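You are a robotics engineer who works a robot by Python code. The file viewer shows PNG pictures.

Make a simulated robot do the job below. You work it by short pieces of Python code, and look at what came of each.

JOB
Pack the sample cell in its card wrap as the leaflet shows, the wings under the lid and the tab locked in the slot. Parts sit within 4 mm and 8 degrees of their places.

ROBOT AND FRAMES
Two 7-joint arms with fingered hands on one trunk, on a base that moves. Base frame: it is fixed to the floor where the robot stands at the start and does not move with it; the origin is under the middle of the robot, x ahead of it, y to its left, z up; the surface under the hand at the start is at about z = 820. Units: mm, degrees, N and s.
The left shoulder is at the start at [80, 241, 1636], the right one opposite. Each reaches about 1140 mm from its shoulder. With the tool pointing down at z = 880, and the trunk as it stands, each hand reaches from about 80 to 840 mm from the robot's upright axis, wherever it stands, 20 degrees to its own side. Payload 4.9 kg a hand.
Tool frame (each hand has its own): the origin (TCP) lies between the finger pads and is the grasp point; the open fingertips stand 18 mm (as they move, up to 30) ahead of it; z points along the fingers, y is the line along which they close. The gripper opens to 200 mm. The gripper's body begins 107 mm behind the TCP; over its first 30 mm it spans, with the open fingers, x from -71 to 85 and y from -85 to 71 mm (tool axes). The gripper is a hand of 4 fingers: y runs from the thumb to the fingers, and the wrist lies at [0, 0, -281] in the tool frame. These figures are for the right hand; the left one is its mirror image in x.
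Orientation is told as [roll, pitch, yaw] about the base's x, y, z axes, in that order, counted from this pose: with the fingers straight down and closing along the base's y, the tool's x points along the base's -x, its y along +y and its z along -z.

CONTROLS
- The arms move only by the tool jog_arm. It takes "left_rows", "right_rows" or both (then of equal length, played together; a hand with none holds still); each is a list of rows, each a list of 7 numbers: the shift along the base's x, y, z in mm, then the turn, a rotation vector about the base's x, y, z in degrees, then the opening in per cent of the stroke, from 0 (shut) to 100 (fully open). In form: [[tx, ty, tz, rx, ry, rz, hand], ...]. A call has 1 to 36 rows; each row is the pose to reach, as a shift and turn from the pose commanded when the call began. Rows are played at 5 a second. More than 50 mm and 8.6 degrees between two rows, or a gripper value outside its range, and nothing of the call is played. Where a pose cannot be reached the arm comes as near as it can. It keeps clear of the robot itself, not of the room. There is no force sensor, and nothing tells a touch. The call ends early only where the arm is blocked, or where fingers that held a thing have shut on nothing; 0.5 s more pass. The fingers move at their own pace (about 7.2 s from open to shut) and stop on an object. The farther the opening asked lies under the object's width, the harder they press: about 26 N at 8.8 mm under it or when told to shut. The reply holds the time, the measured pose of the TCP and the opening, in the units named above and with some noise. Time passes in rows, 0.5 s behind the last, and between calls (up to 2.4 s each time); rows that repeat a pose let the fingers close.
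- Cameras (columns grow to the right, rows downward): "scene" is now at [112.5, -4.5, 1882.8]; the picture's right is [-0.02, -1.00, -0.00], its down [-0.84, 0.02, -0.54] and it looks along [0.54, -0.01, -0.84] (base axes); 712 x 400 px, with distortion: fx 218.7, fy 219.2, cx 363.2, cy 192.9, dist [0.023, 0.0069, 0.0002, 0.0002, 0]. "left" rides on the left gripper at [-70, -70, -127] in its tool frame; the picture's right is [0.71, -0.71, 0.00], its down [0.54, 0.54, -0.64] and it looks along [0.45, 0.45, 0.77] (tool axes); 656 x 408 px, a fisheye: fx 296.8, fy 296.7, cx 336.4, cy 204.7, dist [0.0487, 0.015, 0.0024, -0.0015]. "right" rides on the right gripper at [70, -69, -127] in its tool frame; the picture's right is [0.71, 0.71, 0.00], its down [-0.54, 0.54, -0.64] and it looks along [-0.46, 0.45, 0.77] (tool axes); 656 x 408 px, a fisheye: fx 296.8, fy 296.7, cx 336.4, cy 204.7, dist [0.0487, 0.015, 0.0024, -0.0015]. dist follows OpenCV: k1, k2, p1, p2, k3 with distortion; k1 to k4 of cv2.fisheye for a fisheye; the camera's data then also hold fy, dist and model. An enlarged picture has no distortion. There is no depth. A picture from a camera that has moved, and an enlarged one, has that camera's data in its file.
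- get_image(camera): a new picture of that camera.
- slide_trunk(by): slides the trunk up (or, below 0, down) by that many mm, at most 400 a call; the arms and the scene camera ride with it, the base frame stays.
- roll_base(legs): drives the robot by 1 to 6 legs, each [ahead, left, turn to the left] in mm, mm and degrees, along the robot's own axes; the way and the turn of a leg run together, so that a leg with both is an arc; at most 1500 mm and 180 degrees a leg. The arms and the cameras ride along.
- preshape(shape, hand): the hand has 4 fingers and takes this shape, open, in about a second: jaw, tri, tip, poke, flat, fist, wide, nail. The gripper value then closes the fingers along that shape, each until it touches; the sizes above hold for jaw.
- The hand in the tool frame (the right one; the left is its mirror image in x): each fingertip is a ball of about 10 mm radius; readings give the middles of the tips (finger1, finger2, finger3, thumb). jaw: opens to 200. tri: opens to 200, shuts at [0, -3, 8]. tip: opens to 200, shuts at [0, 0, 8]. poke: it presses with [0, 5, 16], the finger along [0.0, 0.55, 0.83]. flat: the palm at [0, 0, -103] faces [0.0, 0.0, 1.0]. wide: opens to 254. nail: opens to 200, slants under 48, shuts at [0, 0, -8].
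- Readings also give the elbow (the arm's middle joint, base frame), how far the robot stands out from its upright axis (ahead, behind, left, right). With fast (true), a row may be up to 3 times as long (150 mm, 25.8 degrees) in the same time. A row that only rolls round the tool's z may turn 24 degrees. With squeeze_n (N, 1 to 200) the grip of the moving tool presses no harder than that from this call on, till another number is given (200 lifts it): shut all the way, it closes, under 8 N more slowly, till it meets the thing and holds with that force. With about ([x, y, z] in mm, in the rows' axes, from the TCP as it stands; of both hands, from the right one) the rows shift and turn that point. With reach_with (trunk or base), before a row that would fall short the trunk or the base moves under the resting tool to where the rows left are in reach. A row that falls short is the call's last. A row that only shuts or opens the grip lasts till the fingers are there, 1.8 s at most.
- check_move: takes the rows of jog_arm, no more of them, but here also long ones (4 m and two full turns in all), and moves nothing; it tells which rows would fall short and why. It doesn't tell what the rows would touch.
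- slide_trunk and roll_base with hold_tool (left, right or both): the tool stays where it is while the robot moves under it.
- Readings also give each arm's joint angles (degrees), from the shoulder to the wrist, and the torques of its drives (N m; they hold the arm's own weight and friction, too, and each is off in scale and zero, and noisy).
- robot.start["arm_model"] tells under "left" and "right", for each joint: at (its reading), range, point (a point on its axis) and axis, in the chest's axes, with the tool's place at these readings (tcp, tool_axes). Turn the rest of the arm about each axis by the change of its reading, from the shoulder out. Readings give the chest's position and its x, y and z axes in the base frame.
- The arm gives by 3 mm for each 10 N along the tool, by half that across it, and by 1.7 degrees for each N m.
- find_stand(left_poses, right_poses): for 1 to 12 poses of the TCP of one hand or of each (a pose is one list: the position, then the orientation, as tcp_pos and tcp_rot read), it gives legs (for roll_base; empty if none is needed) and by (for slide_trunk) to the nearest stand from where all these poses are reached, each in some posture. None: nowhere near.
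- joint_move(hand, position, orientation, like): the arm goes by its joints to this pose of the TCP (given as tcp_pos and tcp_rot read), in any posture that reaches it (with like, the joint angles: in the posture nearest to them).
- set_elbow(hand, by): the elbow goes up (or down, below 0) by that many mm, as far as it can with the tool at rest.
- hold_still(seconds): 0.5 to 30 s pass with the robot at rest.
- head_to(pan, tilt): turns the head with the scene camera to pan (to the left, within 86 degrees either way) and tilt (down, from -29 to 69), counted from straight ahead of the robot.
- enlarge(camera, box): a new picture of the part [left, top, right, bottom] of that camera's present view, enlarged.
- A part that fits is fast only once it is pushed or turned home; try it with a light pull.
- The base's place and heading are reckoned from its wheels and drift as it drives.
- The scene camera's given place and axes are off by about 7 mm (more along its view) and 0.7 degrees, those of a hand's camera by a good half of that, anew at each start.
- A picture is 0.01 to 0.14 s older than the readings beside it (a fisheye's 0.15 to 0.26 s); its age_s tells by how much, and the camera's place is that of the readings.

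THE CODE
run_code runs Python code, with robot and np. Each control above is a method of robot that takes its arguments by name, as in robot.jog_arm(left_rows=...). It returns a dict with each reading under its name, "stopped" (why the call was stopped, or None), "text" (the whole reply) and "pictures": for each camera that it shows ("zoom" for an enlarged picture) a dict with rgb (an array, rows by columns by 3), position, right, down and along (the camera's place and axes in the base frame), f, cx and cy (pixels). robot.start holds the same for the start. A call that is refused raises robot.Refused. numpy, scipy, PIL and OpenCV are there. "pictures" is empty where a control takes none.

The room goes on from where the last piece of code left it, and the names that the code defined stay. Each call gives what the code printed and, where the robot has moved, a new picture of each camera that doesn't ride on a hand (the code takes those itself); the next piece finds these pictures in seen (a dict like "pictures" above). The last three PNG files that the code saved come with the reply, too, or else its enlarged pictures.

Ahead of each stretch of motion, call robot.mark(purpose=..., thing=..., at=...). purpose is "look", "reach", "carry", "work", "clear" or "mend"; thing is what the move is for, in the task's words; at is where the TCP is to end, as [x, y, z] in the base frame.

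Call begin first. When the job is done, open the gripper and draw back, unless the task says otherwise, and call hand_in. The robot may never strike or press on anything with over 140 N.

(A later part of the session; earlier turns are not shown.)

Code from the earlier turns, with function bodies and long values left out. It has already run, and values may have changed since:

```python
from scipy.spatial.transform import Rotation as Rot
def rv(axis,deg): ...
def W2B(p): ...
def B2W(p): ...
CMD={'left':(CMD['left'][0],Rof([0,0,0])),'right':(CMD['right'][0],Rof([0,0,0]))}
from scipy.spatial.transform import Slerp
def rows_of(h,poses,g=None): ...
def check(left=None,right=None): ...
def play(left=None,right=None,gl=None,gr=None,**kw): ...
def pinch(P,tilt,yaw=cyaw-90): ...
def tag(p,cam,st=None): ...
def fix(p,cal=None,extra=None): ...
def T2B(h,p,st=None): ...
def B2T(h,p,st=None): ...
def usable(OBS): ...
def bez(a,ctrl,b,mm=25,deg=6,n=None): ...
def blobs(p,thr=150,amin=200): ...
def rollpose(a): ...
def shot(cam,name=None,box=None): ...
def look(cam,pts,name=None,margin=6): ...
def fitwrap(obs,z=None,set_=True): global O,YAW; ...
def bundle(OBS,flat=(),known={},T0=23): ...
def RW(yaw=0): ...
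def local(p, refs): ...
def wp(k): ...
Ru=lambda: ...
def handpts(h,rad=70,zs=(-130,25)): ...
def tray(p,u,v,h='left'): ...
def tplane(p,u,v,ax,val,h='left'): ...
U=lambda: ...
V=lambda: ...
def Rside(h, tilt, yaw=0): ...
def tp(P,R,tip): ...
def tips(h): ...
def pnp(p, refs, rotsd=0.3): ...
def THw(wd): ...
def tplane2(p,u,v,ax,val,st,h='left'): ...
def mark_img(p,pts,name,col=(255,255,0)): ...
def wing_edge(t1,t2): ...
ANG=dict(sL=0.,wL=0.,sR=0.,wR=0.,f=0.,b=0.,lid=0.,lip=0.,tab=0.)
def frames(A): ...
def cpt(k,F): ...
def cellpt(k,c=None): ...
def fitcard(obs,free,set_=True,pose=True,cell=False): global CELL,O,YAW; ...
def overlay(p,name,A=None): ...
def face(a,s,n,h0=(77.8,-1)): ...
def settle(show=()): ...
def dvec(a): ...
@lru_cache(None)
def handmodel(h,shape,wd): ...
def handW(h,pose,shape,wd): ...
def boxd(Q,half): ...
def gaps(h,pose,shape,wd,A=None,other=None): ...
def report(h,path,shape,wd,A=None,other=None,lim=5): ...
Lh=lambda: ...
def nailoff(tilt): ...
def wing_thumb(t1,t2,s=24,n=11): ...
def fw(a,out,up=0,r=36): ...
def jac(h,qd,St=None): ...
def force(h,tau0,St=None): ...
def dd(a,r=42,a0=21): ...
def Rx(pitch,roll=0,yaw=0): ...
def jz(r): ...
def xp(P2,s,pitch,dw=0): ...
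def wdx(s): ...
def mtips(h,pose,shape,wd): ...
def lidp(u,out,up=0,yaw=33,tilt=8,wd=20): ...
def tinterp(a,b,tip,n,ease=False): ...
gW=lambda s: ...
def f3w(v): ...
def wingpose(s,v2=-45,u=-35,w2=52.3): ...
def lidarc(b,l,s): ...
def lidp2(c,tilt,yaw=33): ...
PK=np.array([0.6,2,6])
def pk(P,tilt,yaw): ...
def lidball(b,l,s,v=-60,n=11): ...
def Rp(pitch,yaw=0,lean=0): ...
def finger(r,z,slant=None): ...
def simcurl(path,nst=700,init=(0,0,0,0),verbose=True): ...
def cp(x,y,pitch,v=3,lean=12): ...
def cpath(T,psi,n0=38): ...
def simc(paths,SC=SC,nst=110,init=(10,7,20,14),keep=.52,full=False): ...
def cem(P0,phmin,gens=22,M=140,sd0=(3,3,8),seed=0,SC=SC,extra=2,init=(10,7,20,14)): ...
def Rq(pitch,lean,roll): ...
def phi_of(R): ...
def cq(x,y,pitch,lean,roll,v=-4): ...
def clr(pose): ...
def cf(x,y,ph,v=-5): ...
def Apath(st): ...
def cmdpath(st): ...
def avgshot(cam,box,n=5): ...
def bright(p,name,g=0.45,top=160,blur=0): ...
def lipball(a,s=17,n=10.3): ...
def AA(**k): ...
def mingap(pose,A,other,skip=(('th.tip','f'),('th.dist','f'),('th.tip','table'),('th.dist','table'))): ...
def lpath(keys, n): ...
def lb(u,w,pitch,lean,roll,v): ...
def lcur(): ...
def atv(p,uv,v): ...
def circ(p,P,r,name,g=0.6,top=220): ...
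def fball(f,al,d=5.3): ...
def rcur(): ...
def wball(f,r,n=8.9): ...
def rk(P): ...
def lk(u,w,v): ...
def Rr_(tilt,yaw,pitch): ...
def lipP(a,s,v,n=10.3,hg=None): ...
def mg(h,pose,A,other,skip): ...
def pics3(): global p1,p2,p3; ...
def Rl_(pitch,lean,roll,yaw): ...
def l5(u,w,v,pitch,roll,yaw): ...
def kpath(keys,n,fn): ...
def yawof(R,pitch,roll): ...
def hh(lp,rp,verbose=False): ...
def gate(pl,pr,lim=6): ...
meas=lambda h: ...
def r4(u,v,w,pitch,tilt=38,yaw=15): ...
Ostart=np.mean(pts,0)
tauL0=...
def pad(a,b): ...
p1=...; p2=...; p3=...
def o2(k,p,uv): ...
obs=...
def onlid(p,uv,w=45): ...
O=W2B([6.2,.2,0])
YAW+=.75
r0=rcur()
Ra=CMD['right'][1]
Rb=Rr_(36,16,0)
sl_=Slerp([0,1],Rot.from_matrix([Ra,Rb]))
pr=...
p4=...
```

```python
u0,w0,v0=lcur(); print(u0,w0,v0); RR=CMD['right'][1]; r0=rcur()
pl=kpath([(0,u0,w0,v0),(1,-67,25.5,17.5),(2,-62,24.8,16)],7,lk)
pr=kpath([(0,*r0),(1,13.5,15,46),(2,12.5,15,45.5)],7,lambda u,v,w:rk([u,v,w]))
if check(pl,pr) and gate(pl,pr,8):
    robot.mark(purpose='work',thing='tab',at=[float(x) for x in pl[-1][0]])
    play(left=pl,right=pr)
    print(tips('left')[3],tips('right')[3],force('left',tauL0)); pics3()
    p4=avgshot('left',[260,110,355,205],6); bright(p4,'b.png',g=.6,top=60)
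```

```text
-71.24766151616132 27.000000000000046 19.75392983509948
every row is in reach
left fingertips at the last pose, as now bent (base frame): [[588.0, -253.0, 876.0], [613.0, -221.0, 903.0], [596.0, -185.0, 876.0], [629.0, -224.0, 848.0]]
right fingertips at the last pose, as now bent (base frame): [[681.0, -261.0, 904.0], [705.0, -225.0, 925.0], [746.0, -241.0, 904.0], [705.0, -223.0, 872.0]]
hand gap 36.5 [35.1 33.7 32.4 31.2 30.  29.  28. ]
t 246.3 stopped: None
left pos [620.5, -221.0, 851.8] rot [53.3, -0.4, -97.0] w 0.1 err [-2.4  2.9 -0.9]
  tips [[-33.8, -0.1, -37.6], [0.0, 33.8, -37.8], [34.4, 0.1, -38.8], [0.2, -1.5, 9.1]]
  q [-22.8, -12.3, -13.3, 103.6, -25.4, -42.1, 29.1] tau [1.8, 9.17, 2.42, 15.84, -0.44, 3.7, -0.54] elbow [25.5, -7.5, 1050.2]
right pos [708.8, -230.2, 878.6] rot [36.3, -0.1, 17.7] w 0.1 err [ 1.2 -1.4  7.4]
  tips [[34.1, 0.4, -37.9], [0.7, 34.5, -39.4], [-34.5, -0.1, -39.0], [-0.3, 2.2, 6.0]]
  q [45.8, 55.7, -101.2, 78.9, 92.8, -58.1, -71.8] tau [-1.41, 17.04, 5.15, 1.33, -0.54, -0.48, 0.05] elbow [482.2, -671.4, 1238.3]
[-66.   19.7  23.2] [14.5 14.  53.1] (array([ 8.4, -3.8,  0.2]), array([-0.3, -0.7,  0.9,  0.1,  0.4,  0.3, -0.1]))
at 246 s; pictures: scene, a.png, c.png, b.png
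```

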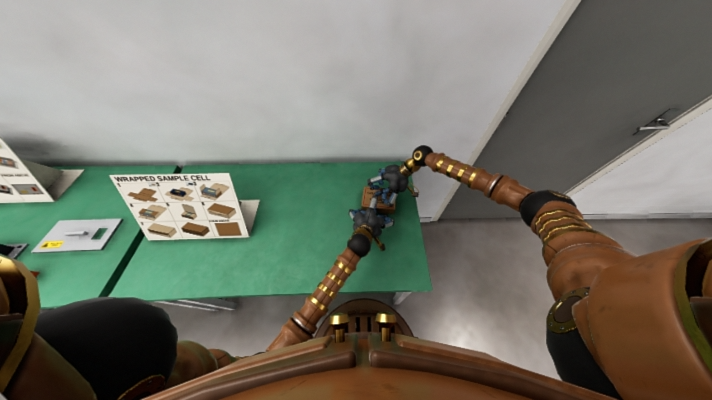

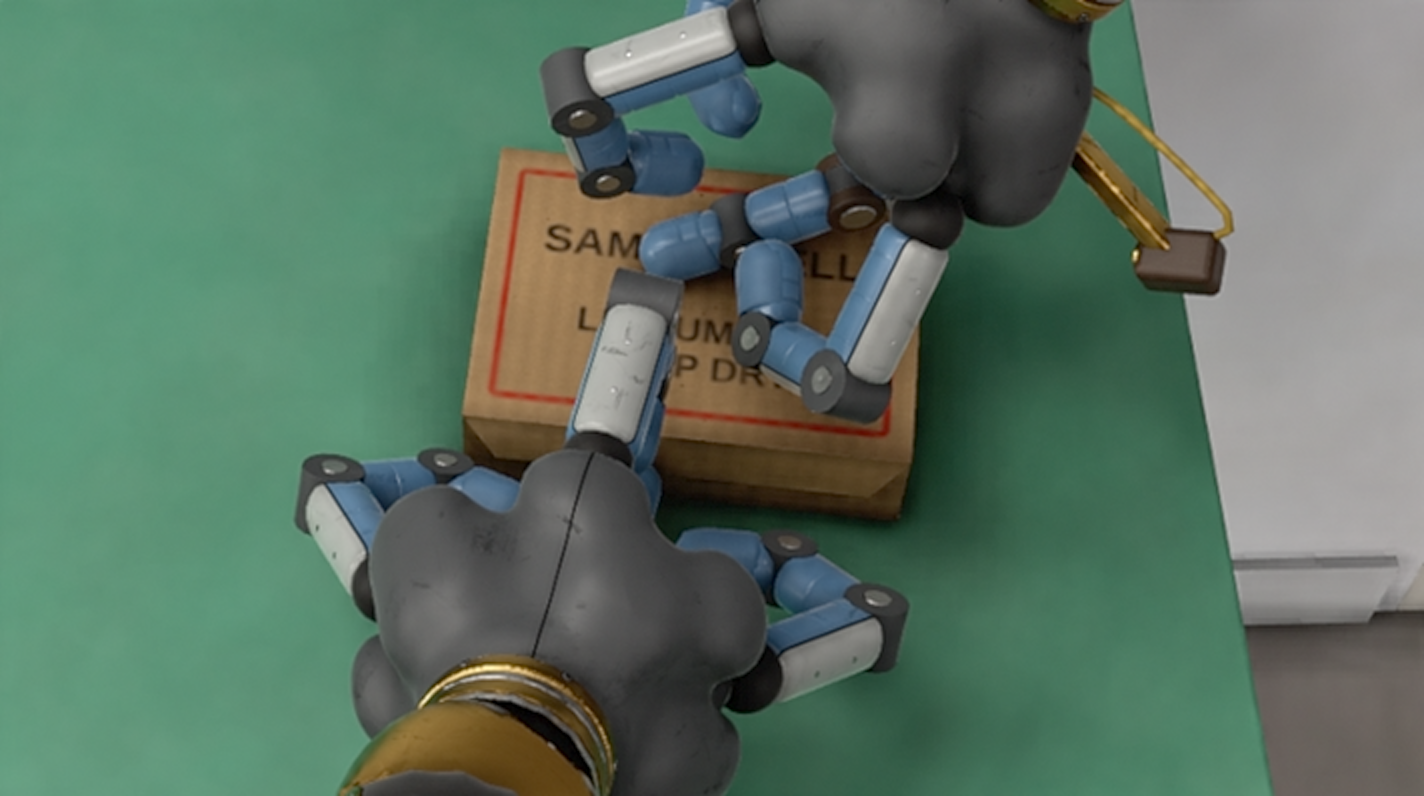

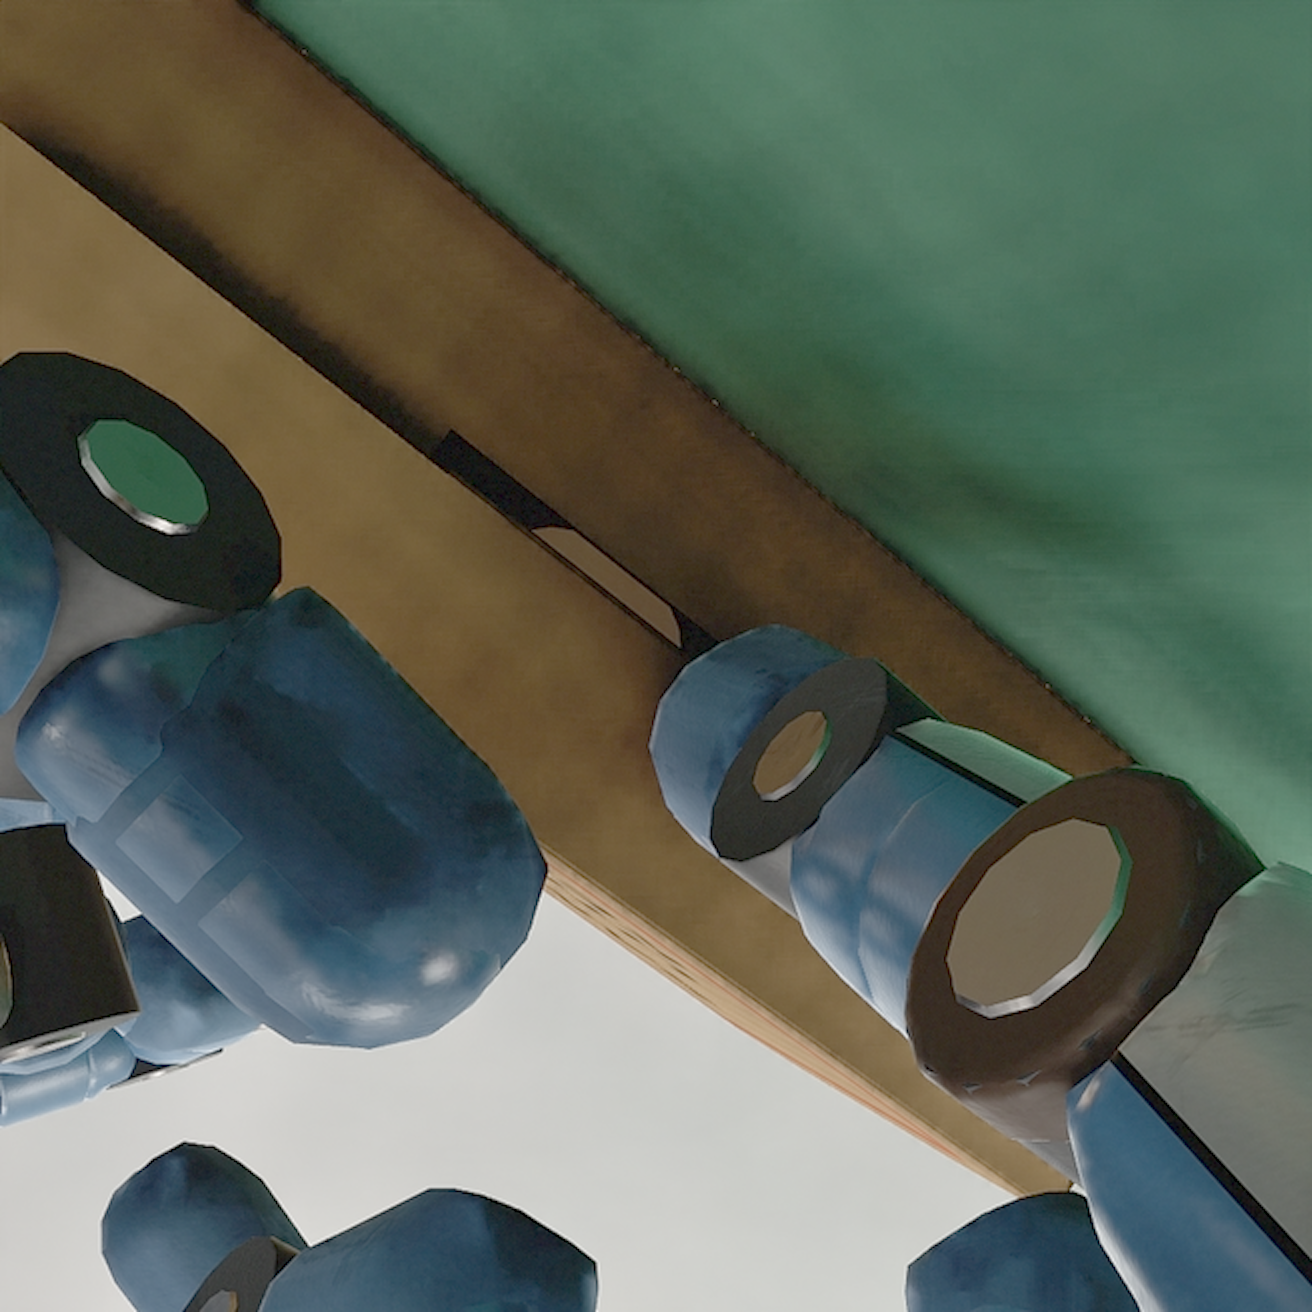

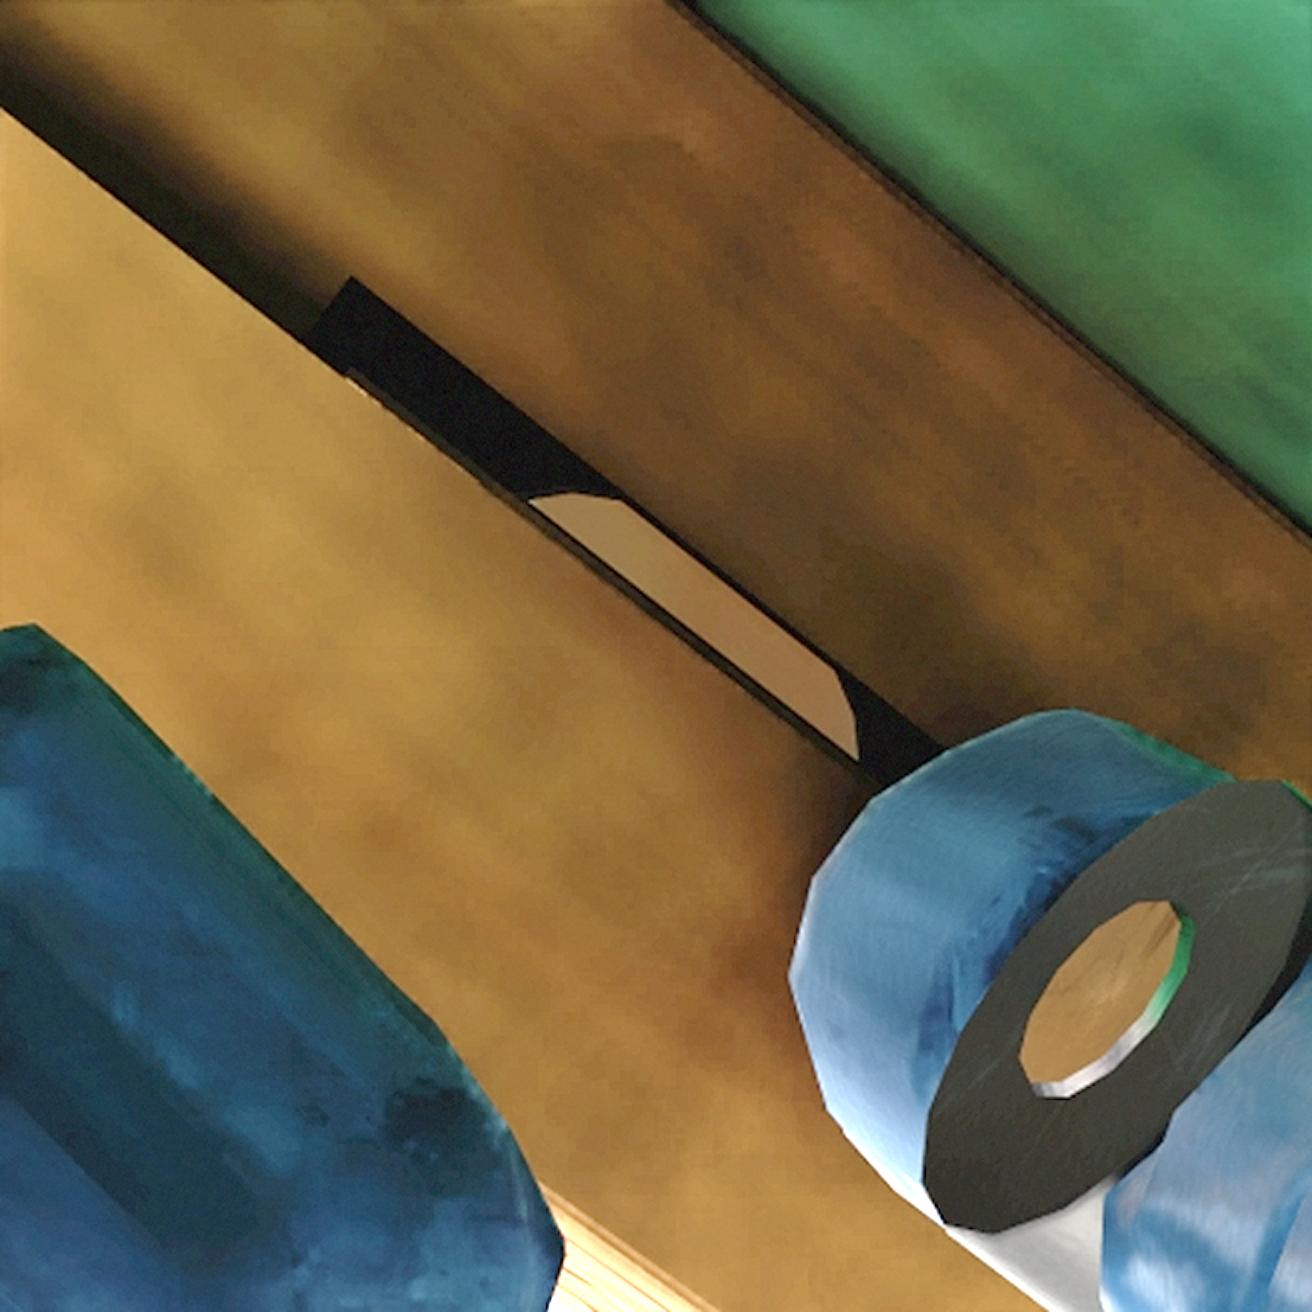

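```python
u0,w0,v0=lcur(); r0=rcur()
pl=kpath([(0,u0,w0,v0),(1,-58,25.5,15.5),(2,-54,26.3,15)],7,lk)
pr=kpath([(0,*r0),(1,11.5,15,44.5),(2,10.5,15,44)],7,lambda u,v,w:rk([u,v,w]))
if check(pl,pr) and gate(pl,pr,8):
    robot.mark(purpose='work',thing='tab',at=[float(x) for x in pl[-1][0]])
    play(left=pl,right=pr)
    print(tips('left')[3],tips('right')[3],force('left',tauL0)); pics3()
    p4=avgshot('left',[260,110,355,205],6); bright(p4,'b.png',g=.6,top=60)
    p5=shot('right'); bright(p5,'c.png',g=.6,top=220)
```

```text
every row is in reach
left fingertips at the last pose, as now bent (base frame): [[596.0, -253.0, 878.0], [621.0, -222.0, 904.0], [604.0, -186.0, 877.0], [638.0, -225.0, 848.0]]
right fingertips at the last pose, as now bent (base frame): [[679.0, -261.0, 902.0], [703.0, -225.0, 923.0], [744.0, -241.0, 903.0], [703.0, -225.0, 868.0]]
hand gap 28.0 [27.6 27.2 26.8 26.5 26.2 25.9 25.6]
t 248.2 stopped: None
left pos [624.3, -222.4, 851.3] rot [52.9, -0.3, -97.1] w 0.1 err [-6.6  2.3 -2.9]
  tips [[-33.8, -0.1, -37.6], [0.0, 33.8, -37.8], [34.4, 0.1, -38.8], [0.2, -0.3, 7.8]]
  q [-22.8, -11.6, -13.3, 103.1, -25.0, -42.6, 28.8] tau [3.26, 13.97, 4.44, 17.47, -1.3, 5.96, -0.45] elbow [30.3, -7.6, 1046.5]
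right pos [707.3, -228.6, 879.1] rot [36.4, -0.3, 17.5] w 0.1 err [1.7 0.3 9.4]
  tips [[34.1, 0.4, -37.9], [0.7, 34.5, -39.4], [-34.5, -0.1, -39.0], [-0.8, 1.0, 7.2]]
  q [45.9, 55.6, -101.1, 79.0, 92.7, -58.0, -71.7] tau [-0.9, 15.39, 0.3, 0.15, -1.13, -2.05, 0.12] elbow [481.0, -668.0, 1237.8]
[-62.6  18.3  24.4] [13.6 15.5 51.9] (array([18.1, -5. ,  0.5]), array([-0.4, -2.3,  1.2, -0.3,  0.1,  1.1,  0. ]))
at 248 s; pictures: scene, a.png, b.png, c.png
```

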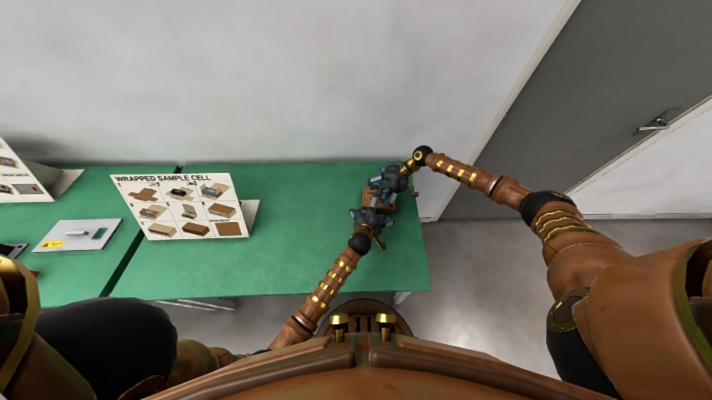

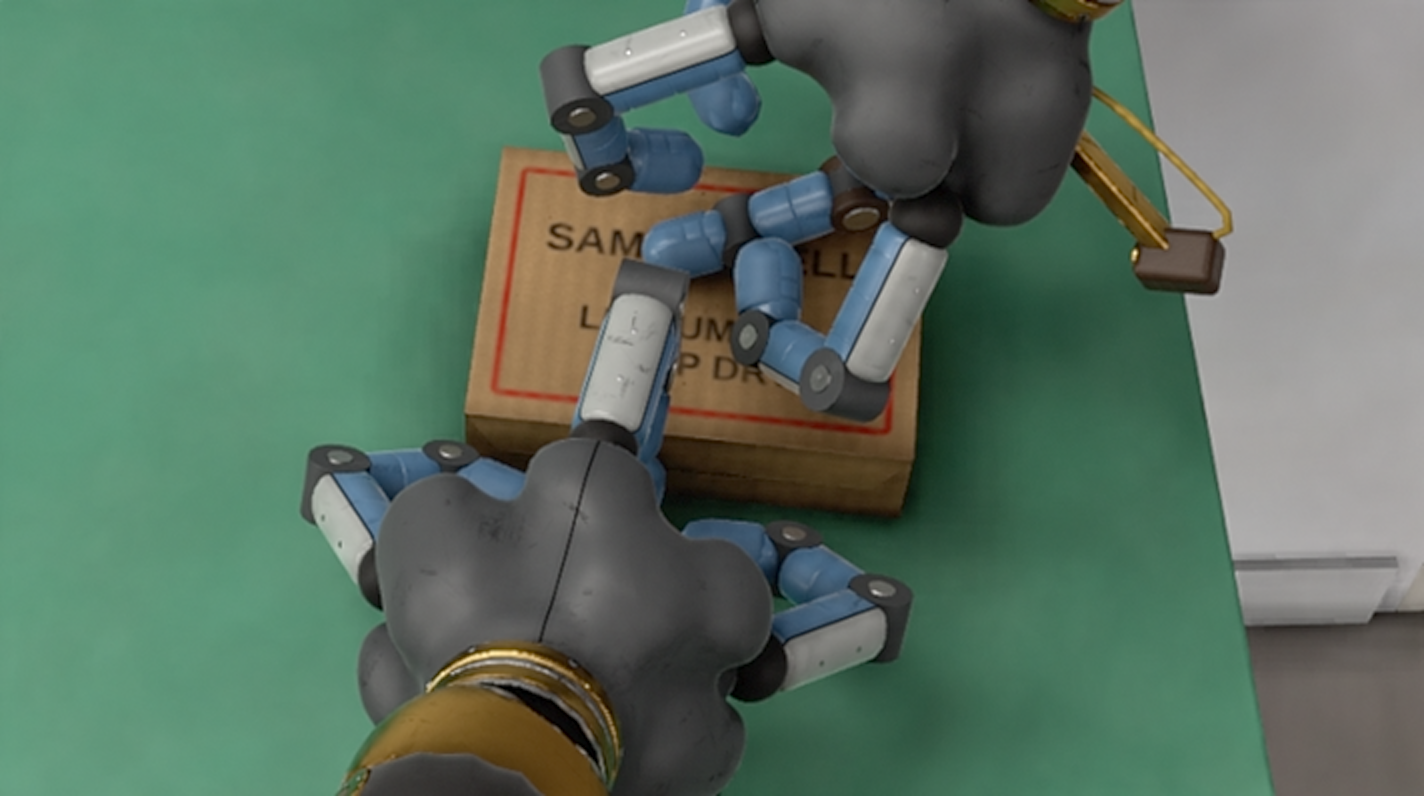

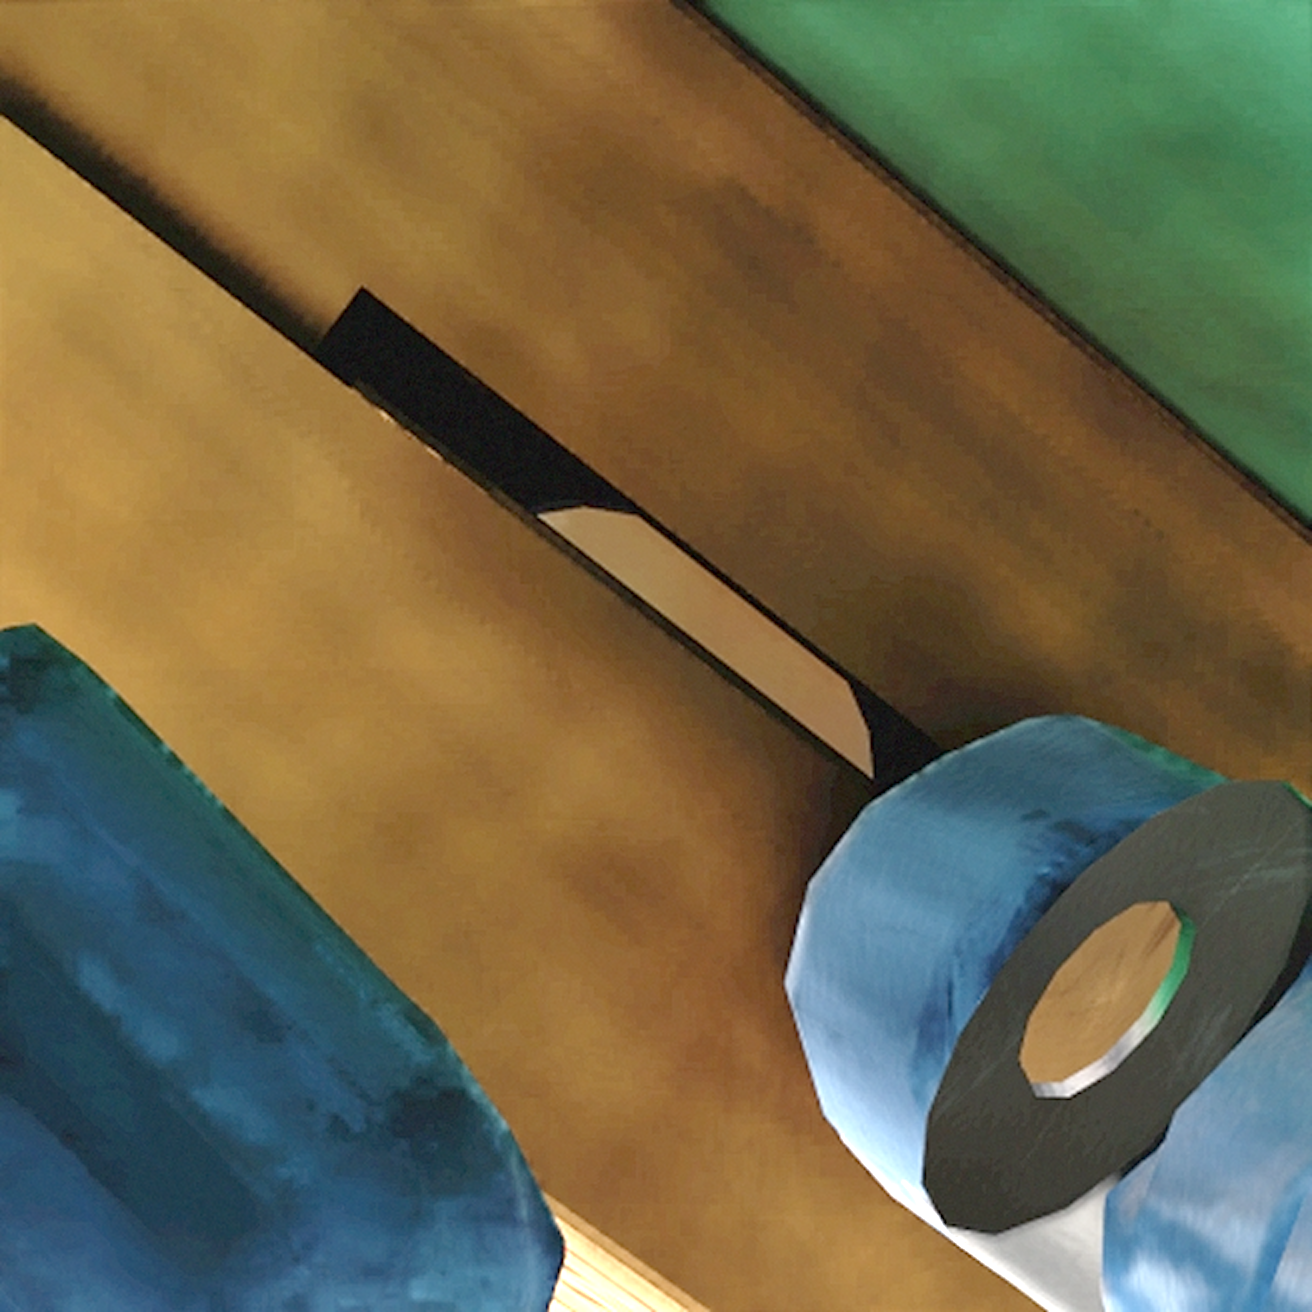

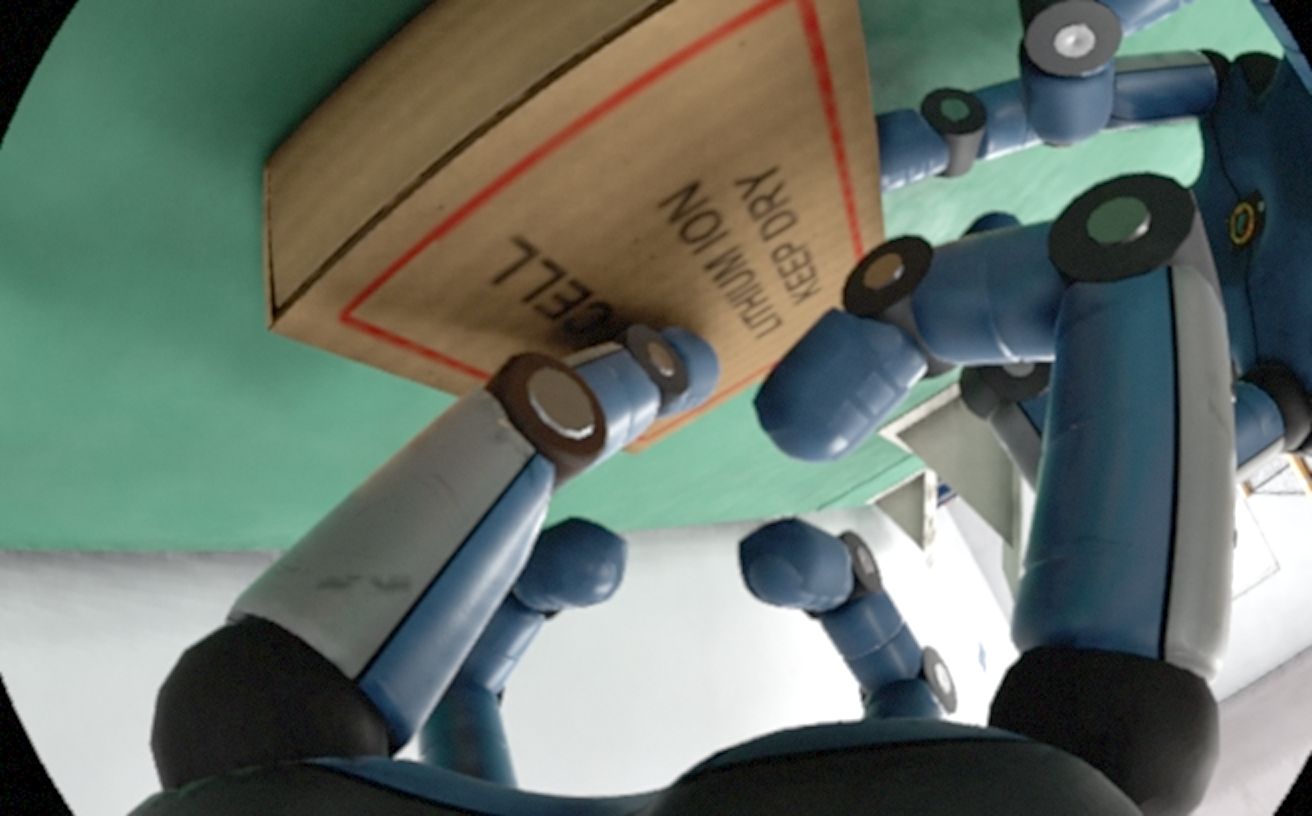

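```python
pA=avgshot('scene',[360,197,398,218],8); bright(pA,'a.png',g=.7,top=200)
u0,w0,v0=lcur(); r0=rcur()
pl=kpath([(0,u0,w0,v0),(1,-59.5,26.5,16),(2,-63,27,17),(3,-66.5,28,17.5)],9,lk)
pr=kpath([(0,*r0),(1,12,15,46),(2,12.5,15,47.5),(3,12.5,15,48.5)],9,lambda u,v,w:rk([u,v,w]))
if check(pl,pr) and gate(pl,pr,8):
    robot.mark(purpose='work',thing='tab',at=[float(x) for x in pl[-1][0]])
    play(left=pl,right=pr)
    print(tips('left')[3],tips('right')[3],force('left',tauL0))
    pB=avgshot('scene',[360,197,398,218],8); bright(pB,'b.png',g=.7,top=200)
    p4=avgshot('left',[260,110,355,205],6); bright(p4,'c.png',g=.6,top=60)
```

```text
every row is in reach
left fingertips at the last pose, as now bent (base frame): [[583.0, -251.0, 879.0], [608.0, -220.0, 906.0], [592.0, -184.0, 879.0], [624.0, -222.0, 850.0]]
right fingertips at the last pose, as now bent (base frame): [[681.0, -261.0, 907.0], [705.0, -225.0, 928.0], [746.0, -241.0, 907.0], [705.0, -226.0, 870.0]]
hand gap 25.6 [25.9 26.5 27.1 27.8 28.4 29.  29.6 30.2 30.8]
t 250.5 stopped: None
left pos [618.2, -222.9, 854.4] rot [53.2, -0.4, -97.2] w 0.1 err [-0.1 -0.4 -1.5]
  tips [[-33.8, -0.1, -37.6], [0.0, 33.8, -37.8], [34.4, 0.1, -38.8], [0.1, 0.1, 7.7]]
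  q [-22.8, -12.8, -13.4, 104.5, -25.3, -42.4, 28.8] tau [2.72, 6.87, 3.6, 16.58, -1.27, 3.01, -0.48] elbow [23.4, -10.1, 1049.5]
right pos [707.5, -229.0, 879.4] rot [36.5, -0.2, 17.7] w 0.1 err [-0.1 -0.2  5.2]
  tips [[34.1, 0.4, -37.9], [0.7, 34.5, -39.4], [-34.5, -0.1, -39.0], [-0.3, 1.2, 6.7]]
  q [46.0, 55.7, -101.1, 79.3, 92.6, -58.2, -71.4] tau [1.69, 19.1, 5.42, 2.03, -0.37, -0.7, 0.06] elbow [481.1, -671.8, 1238.7]
[-68.5  17.8  27.9] [13.3 14.9 52.7] (array([2.5, 0.7, 3.9]), array([-0.5, -0.7,  0.7, -0.1,  0.1,  0.3, -0. ]))
at 251 s; pictures: scene, a.png, b.png, c.png
```

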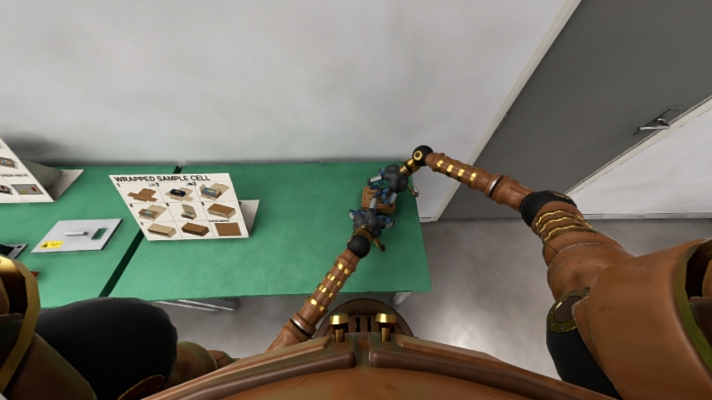

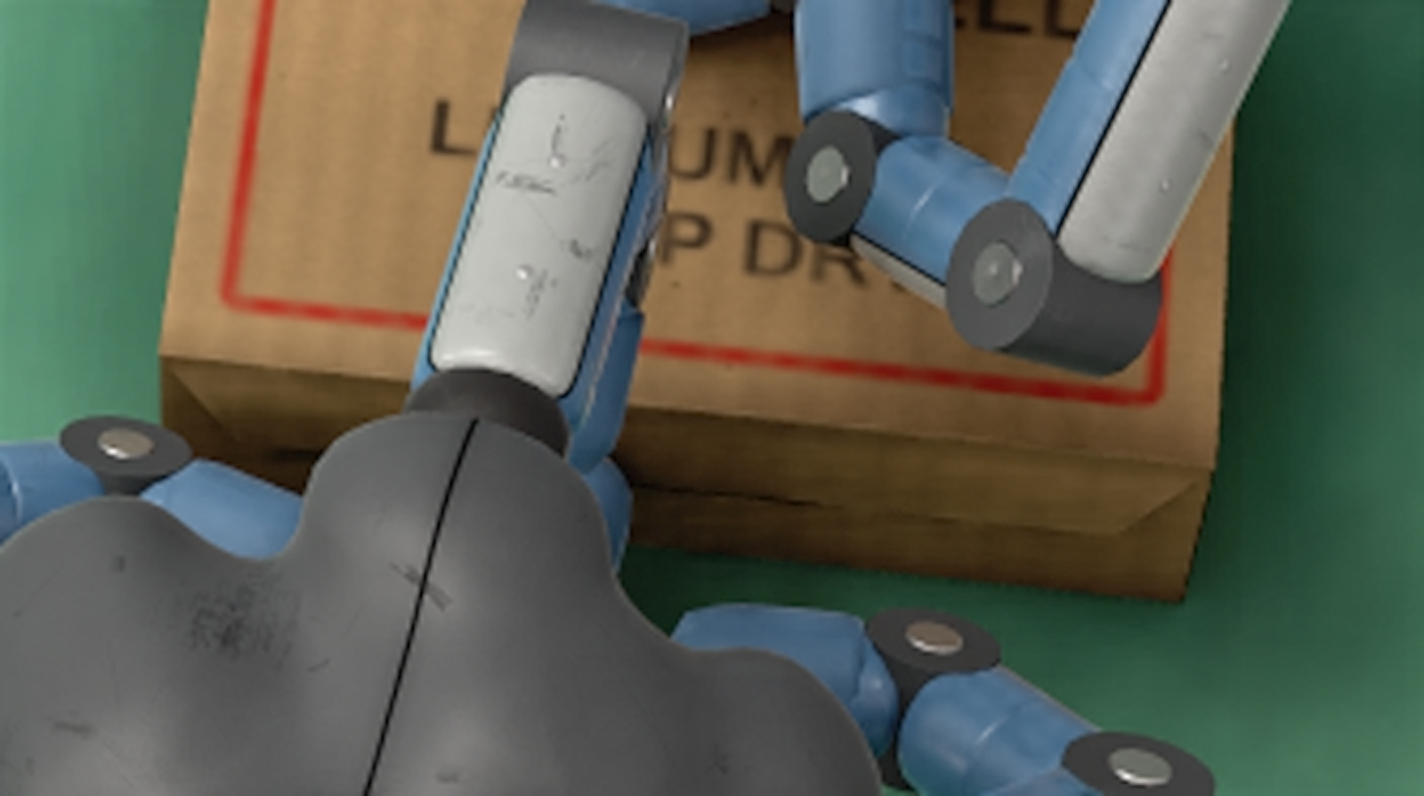

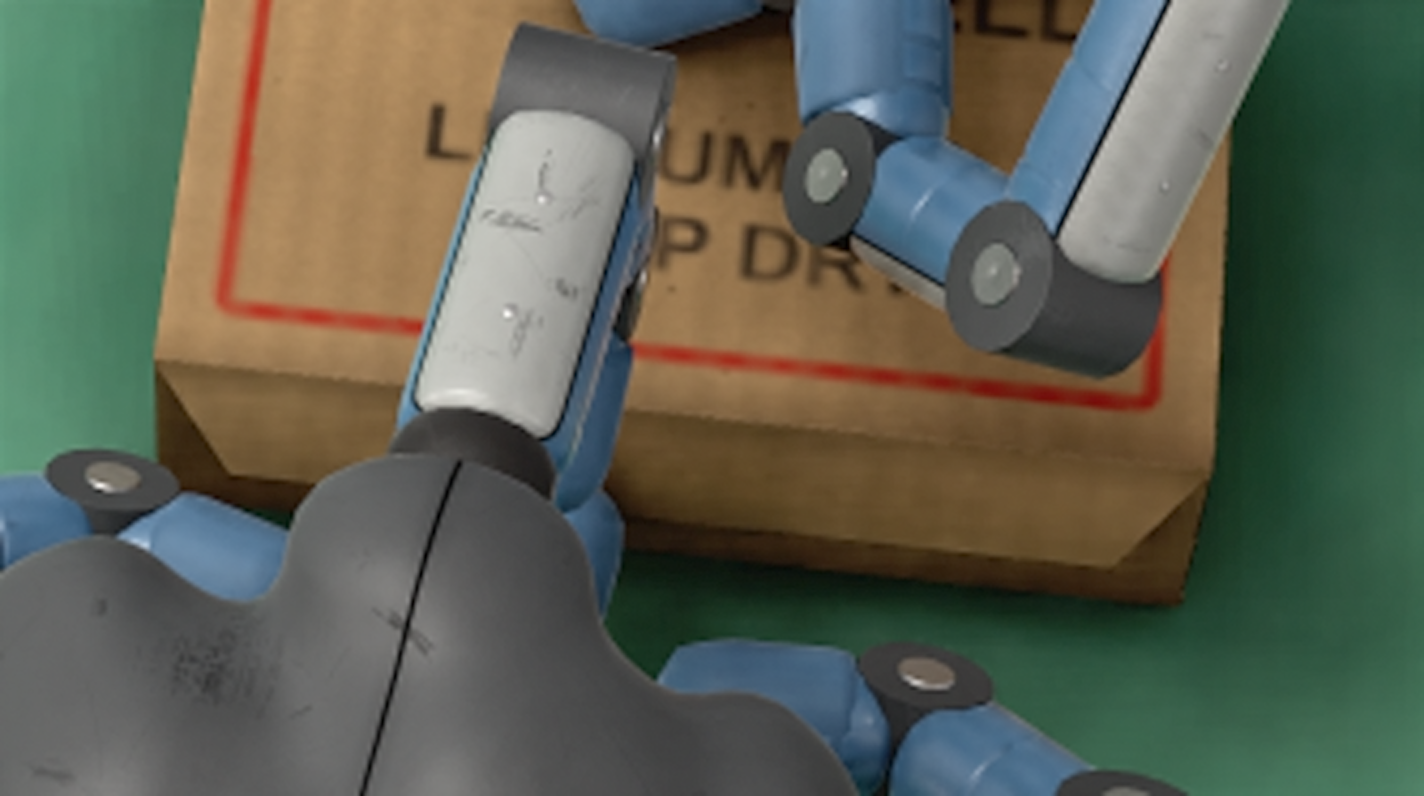

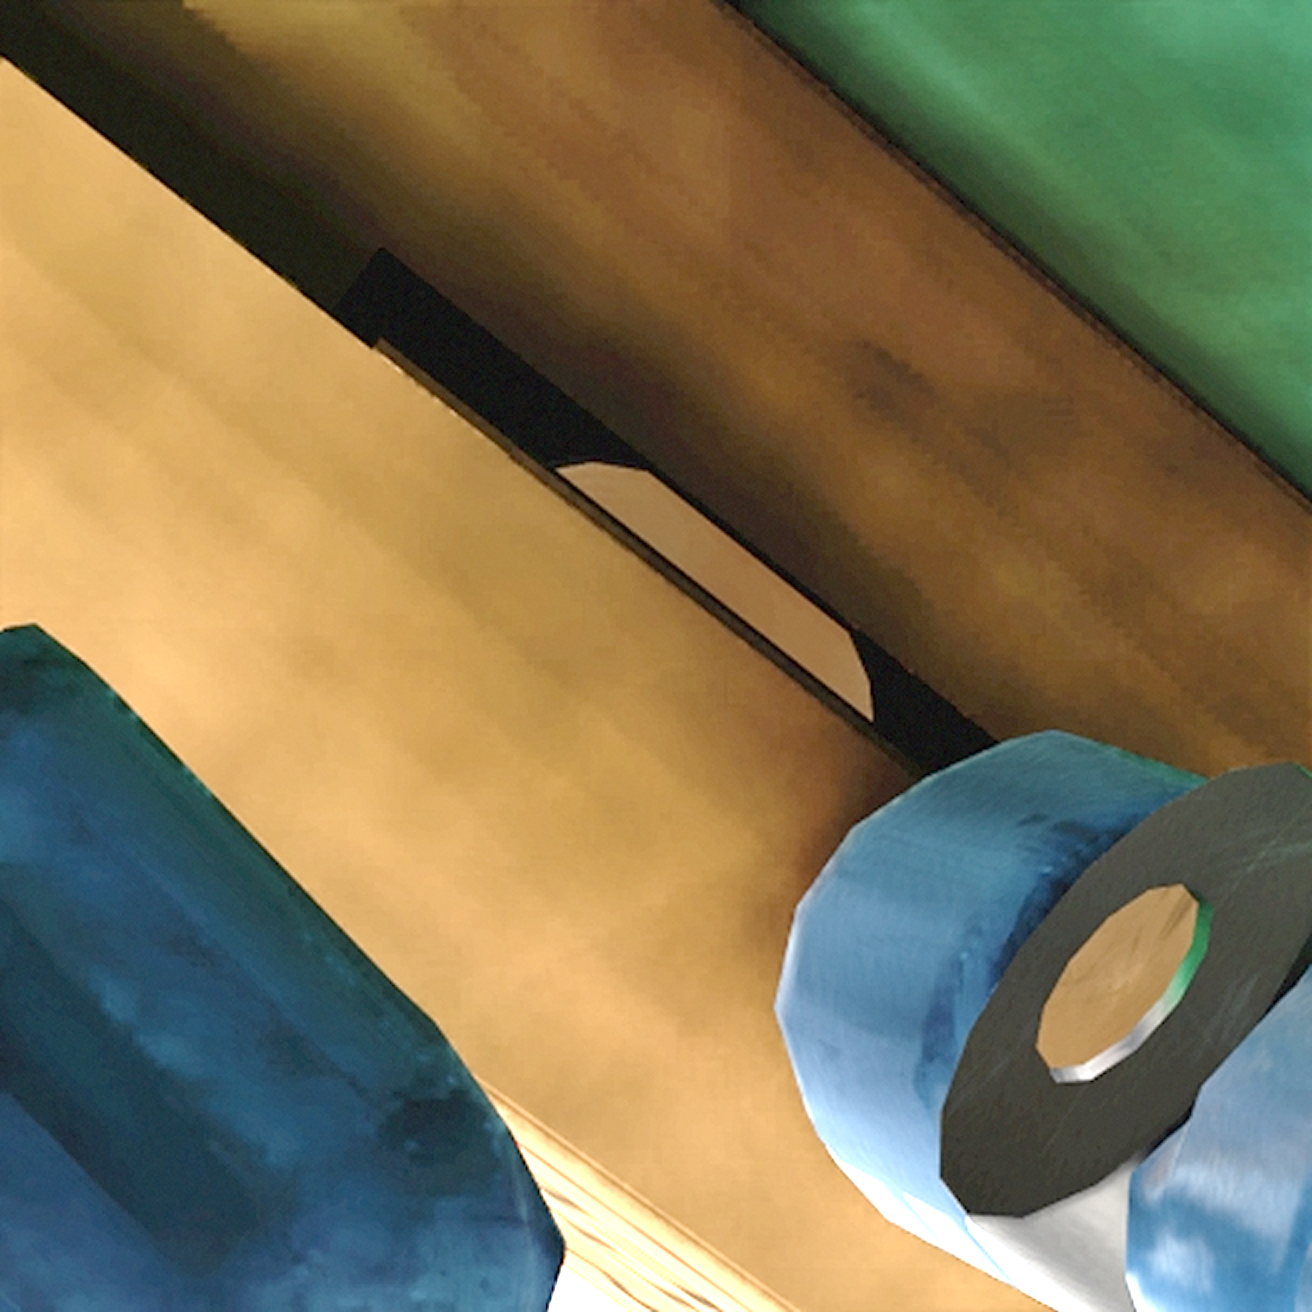

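```python
r0=rcur(); ANG.update(f=89.5,b=87,lid=93,lip=73,tab=101)
pr=kpath([(0,*r0),(1,14,15,60),(2,38,15,70),(3,68,15,65),(4,73,15,50),(5,69,15,44)],12,lambda u,v,w:rk([u,v,w]))
report('right',pr,'poke',20,lim=10)
if check(None,pr) and gate(None,pr,8):
    robot.mark(purpose='reach',thing='card wrap',at=[float(x) for x in pr[-1][0]])
    play(right=pr)
    print(tips('left')[3],tips('right')[3],force('left',tauL0)); pics3()
    p4=avgshot('left',[260,110,355,205],6); bright(p4,'c.png',g=.6,top=60)
```

```text
right th.tip-lid -1.7@0; th.dist-lid 0.1@0; th.tip-b 3.0@11; th.tip-cell 3.5@0; th.dist-b 4.3@11; th.dist-cell 5.2@0; th.mid-lid 8.5@0
every row is in reach
right fingertips at the last pose, as now bent (base frame): [[738.0, -260.0, 902.0], [762.0, -223.0, 923.0], [803.0, -240.0, 903.0], [762.0, -223.0, 866.0]]
hand gap 31.1 [29.7 29.  29.4 32.8 40.  49.3 58.4 63.5 65.2 66.  65.7 64.1]
t 253.3 stopped: None
right pos [763.7, -227.5, 870.4] rot [36.1, 0.1, 17.8] w 0.1 err [-0.4 -0.3  0.7]
  tips [[34.1, 0.4, -37.9], [0.7, 34.5, -39.4], [-34.5, -0.1, -39.0], [0.3, -0.7, 7.8]]
  q [38.3, 56.4, -95.9, 66.3, 97.5, -60.4, -79.1] tau [-0.3, 26.3, 10.6, 3.28, 1.23, 0.17, 0.12] elbow [507.3, -628.7, 1244.2]
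[-68.2  18.2  30.1] [69.2 13.7 41.7] (array([ 5.1, -0.3, -1.5]), array([-0.3, -0.4,  0.6,  0. ,  0.2,  0.2, -0. ]))
at 253 s; pictures: scene, a.png, b.png, c.png
```

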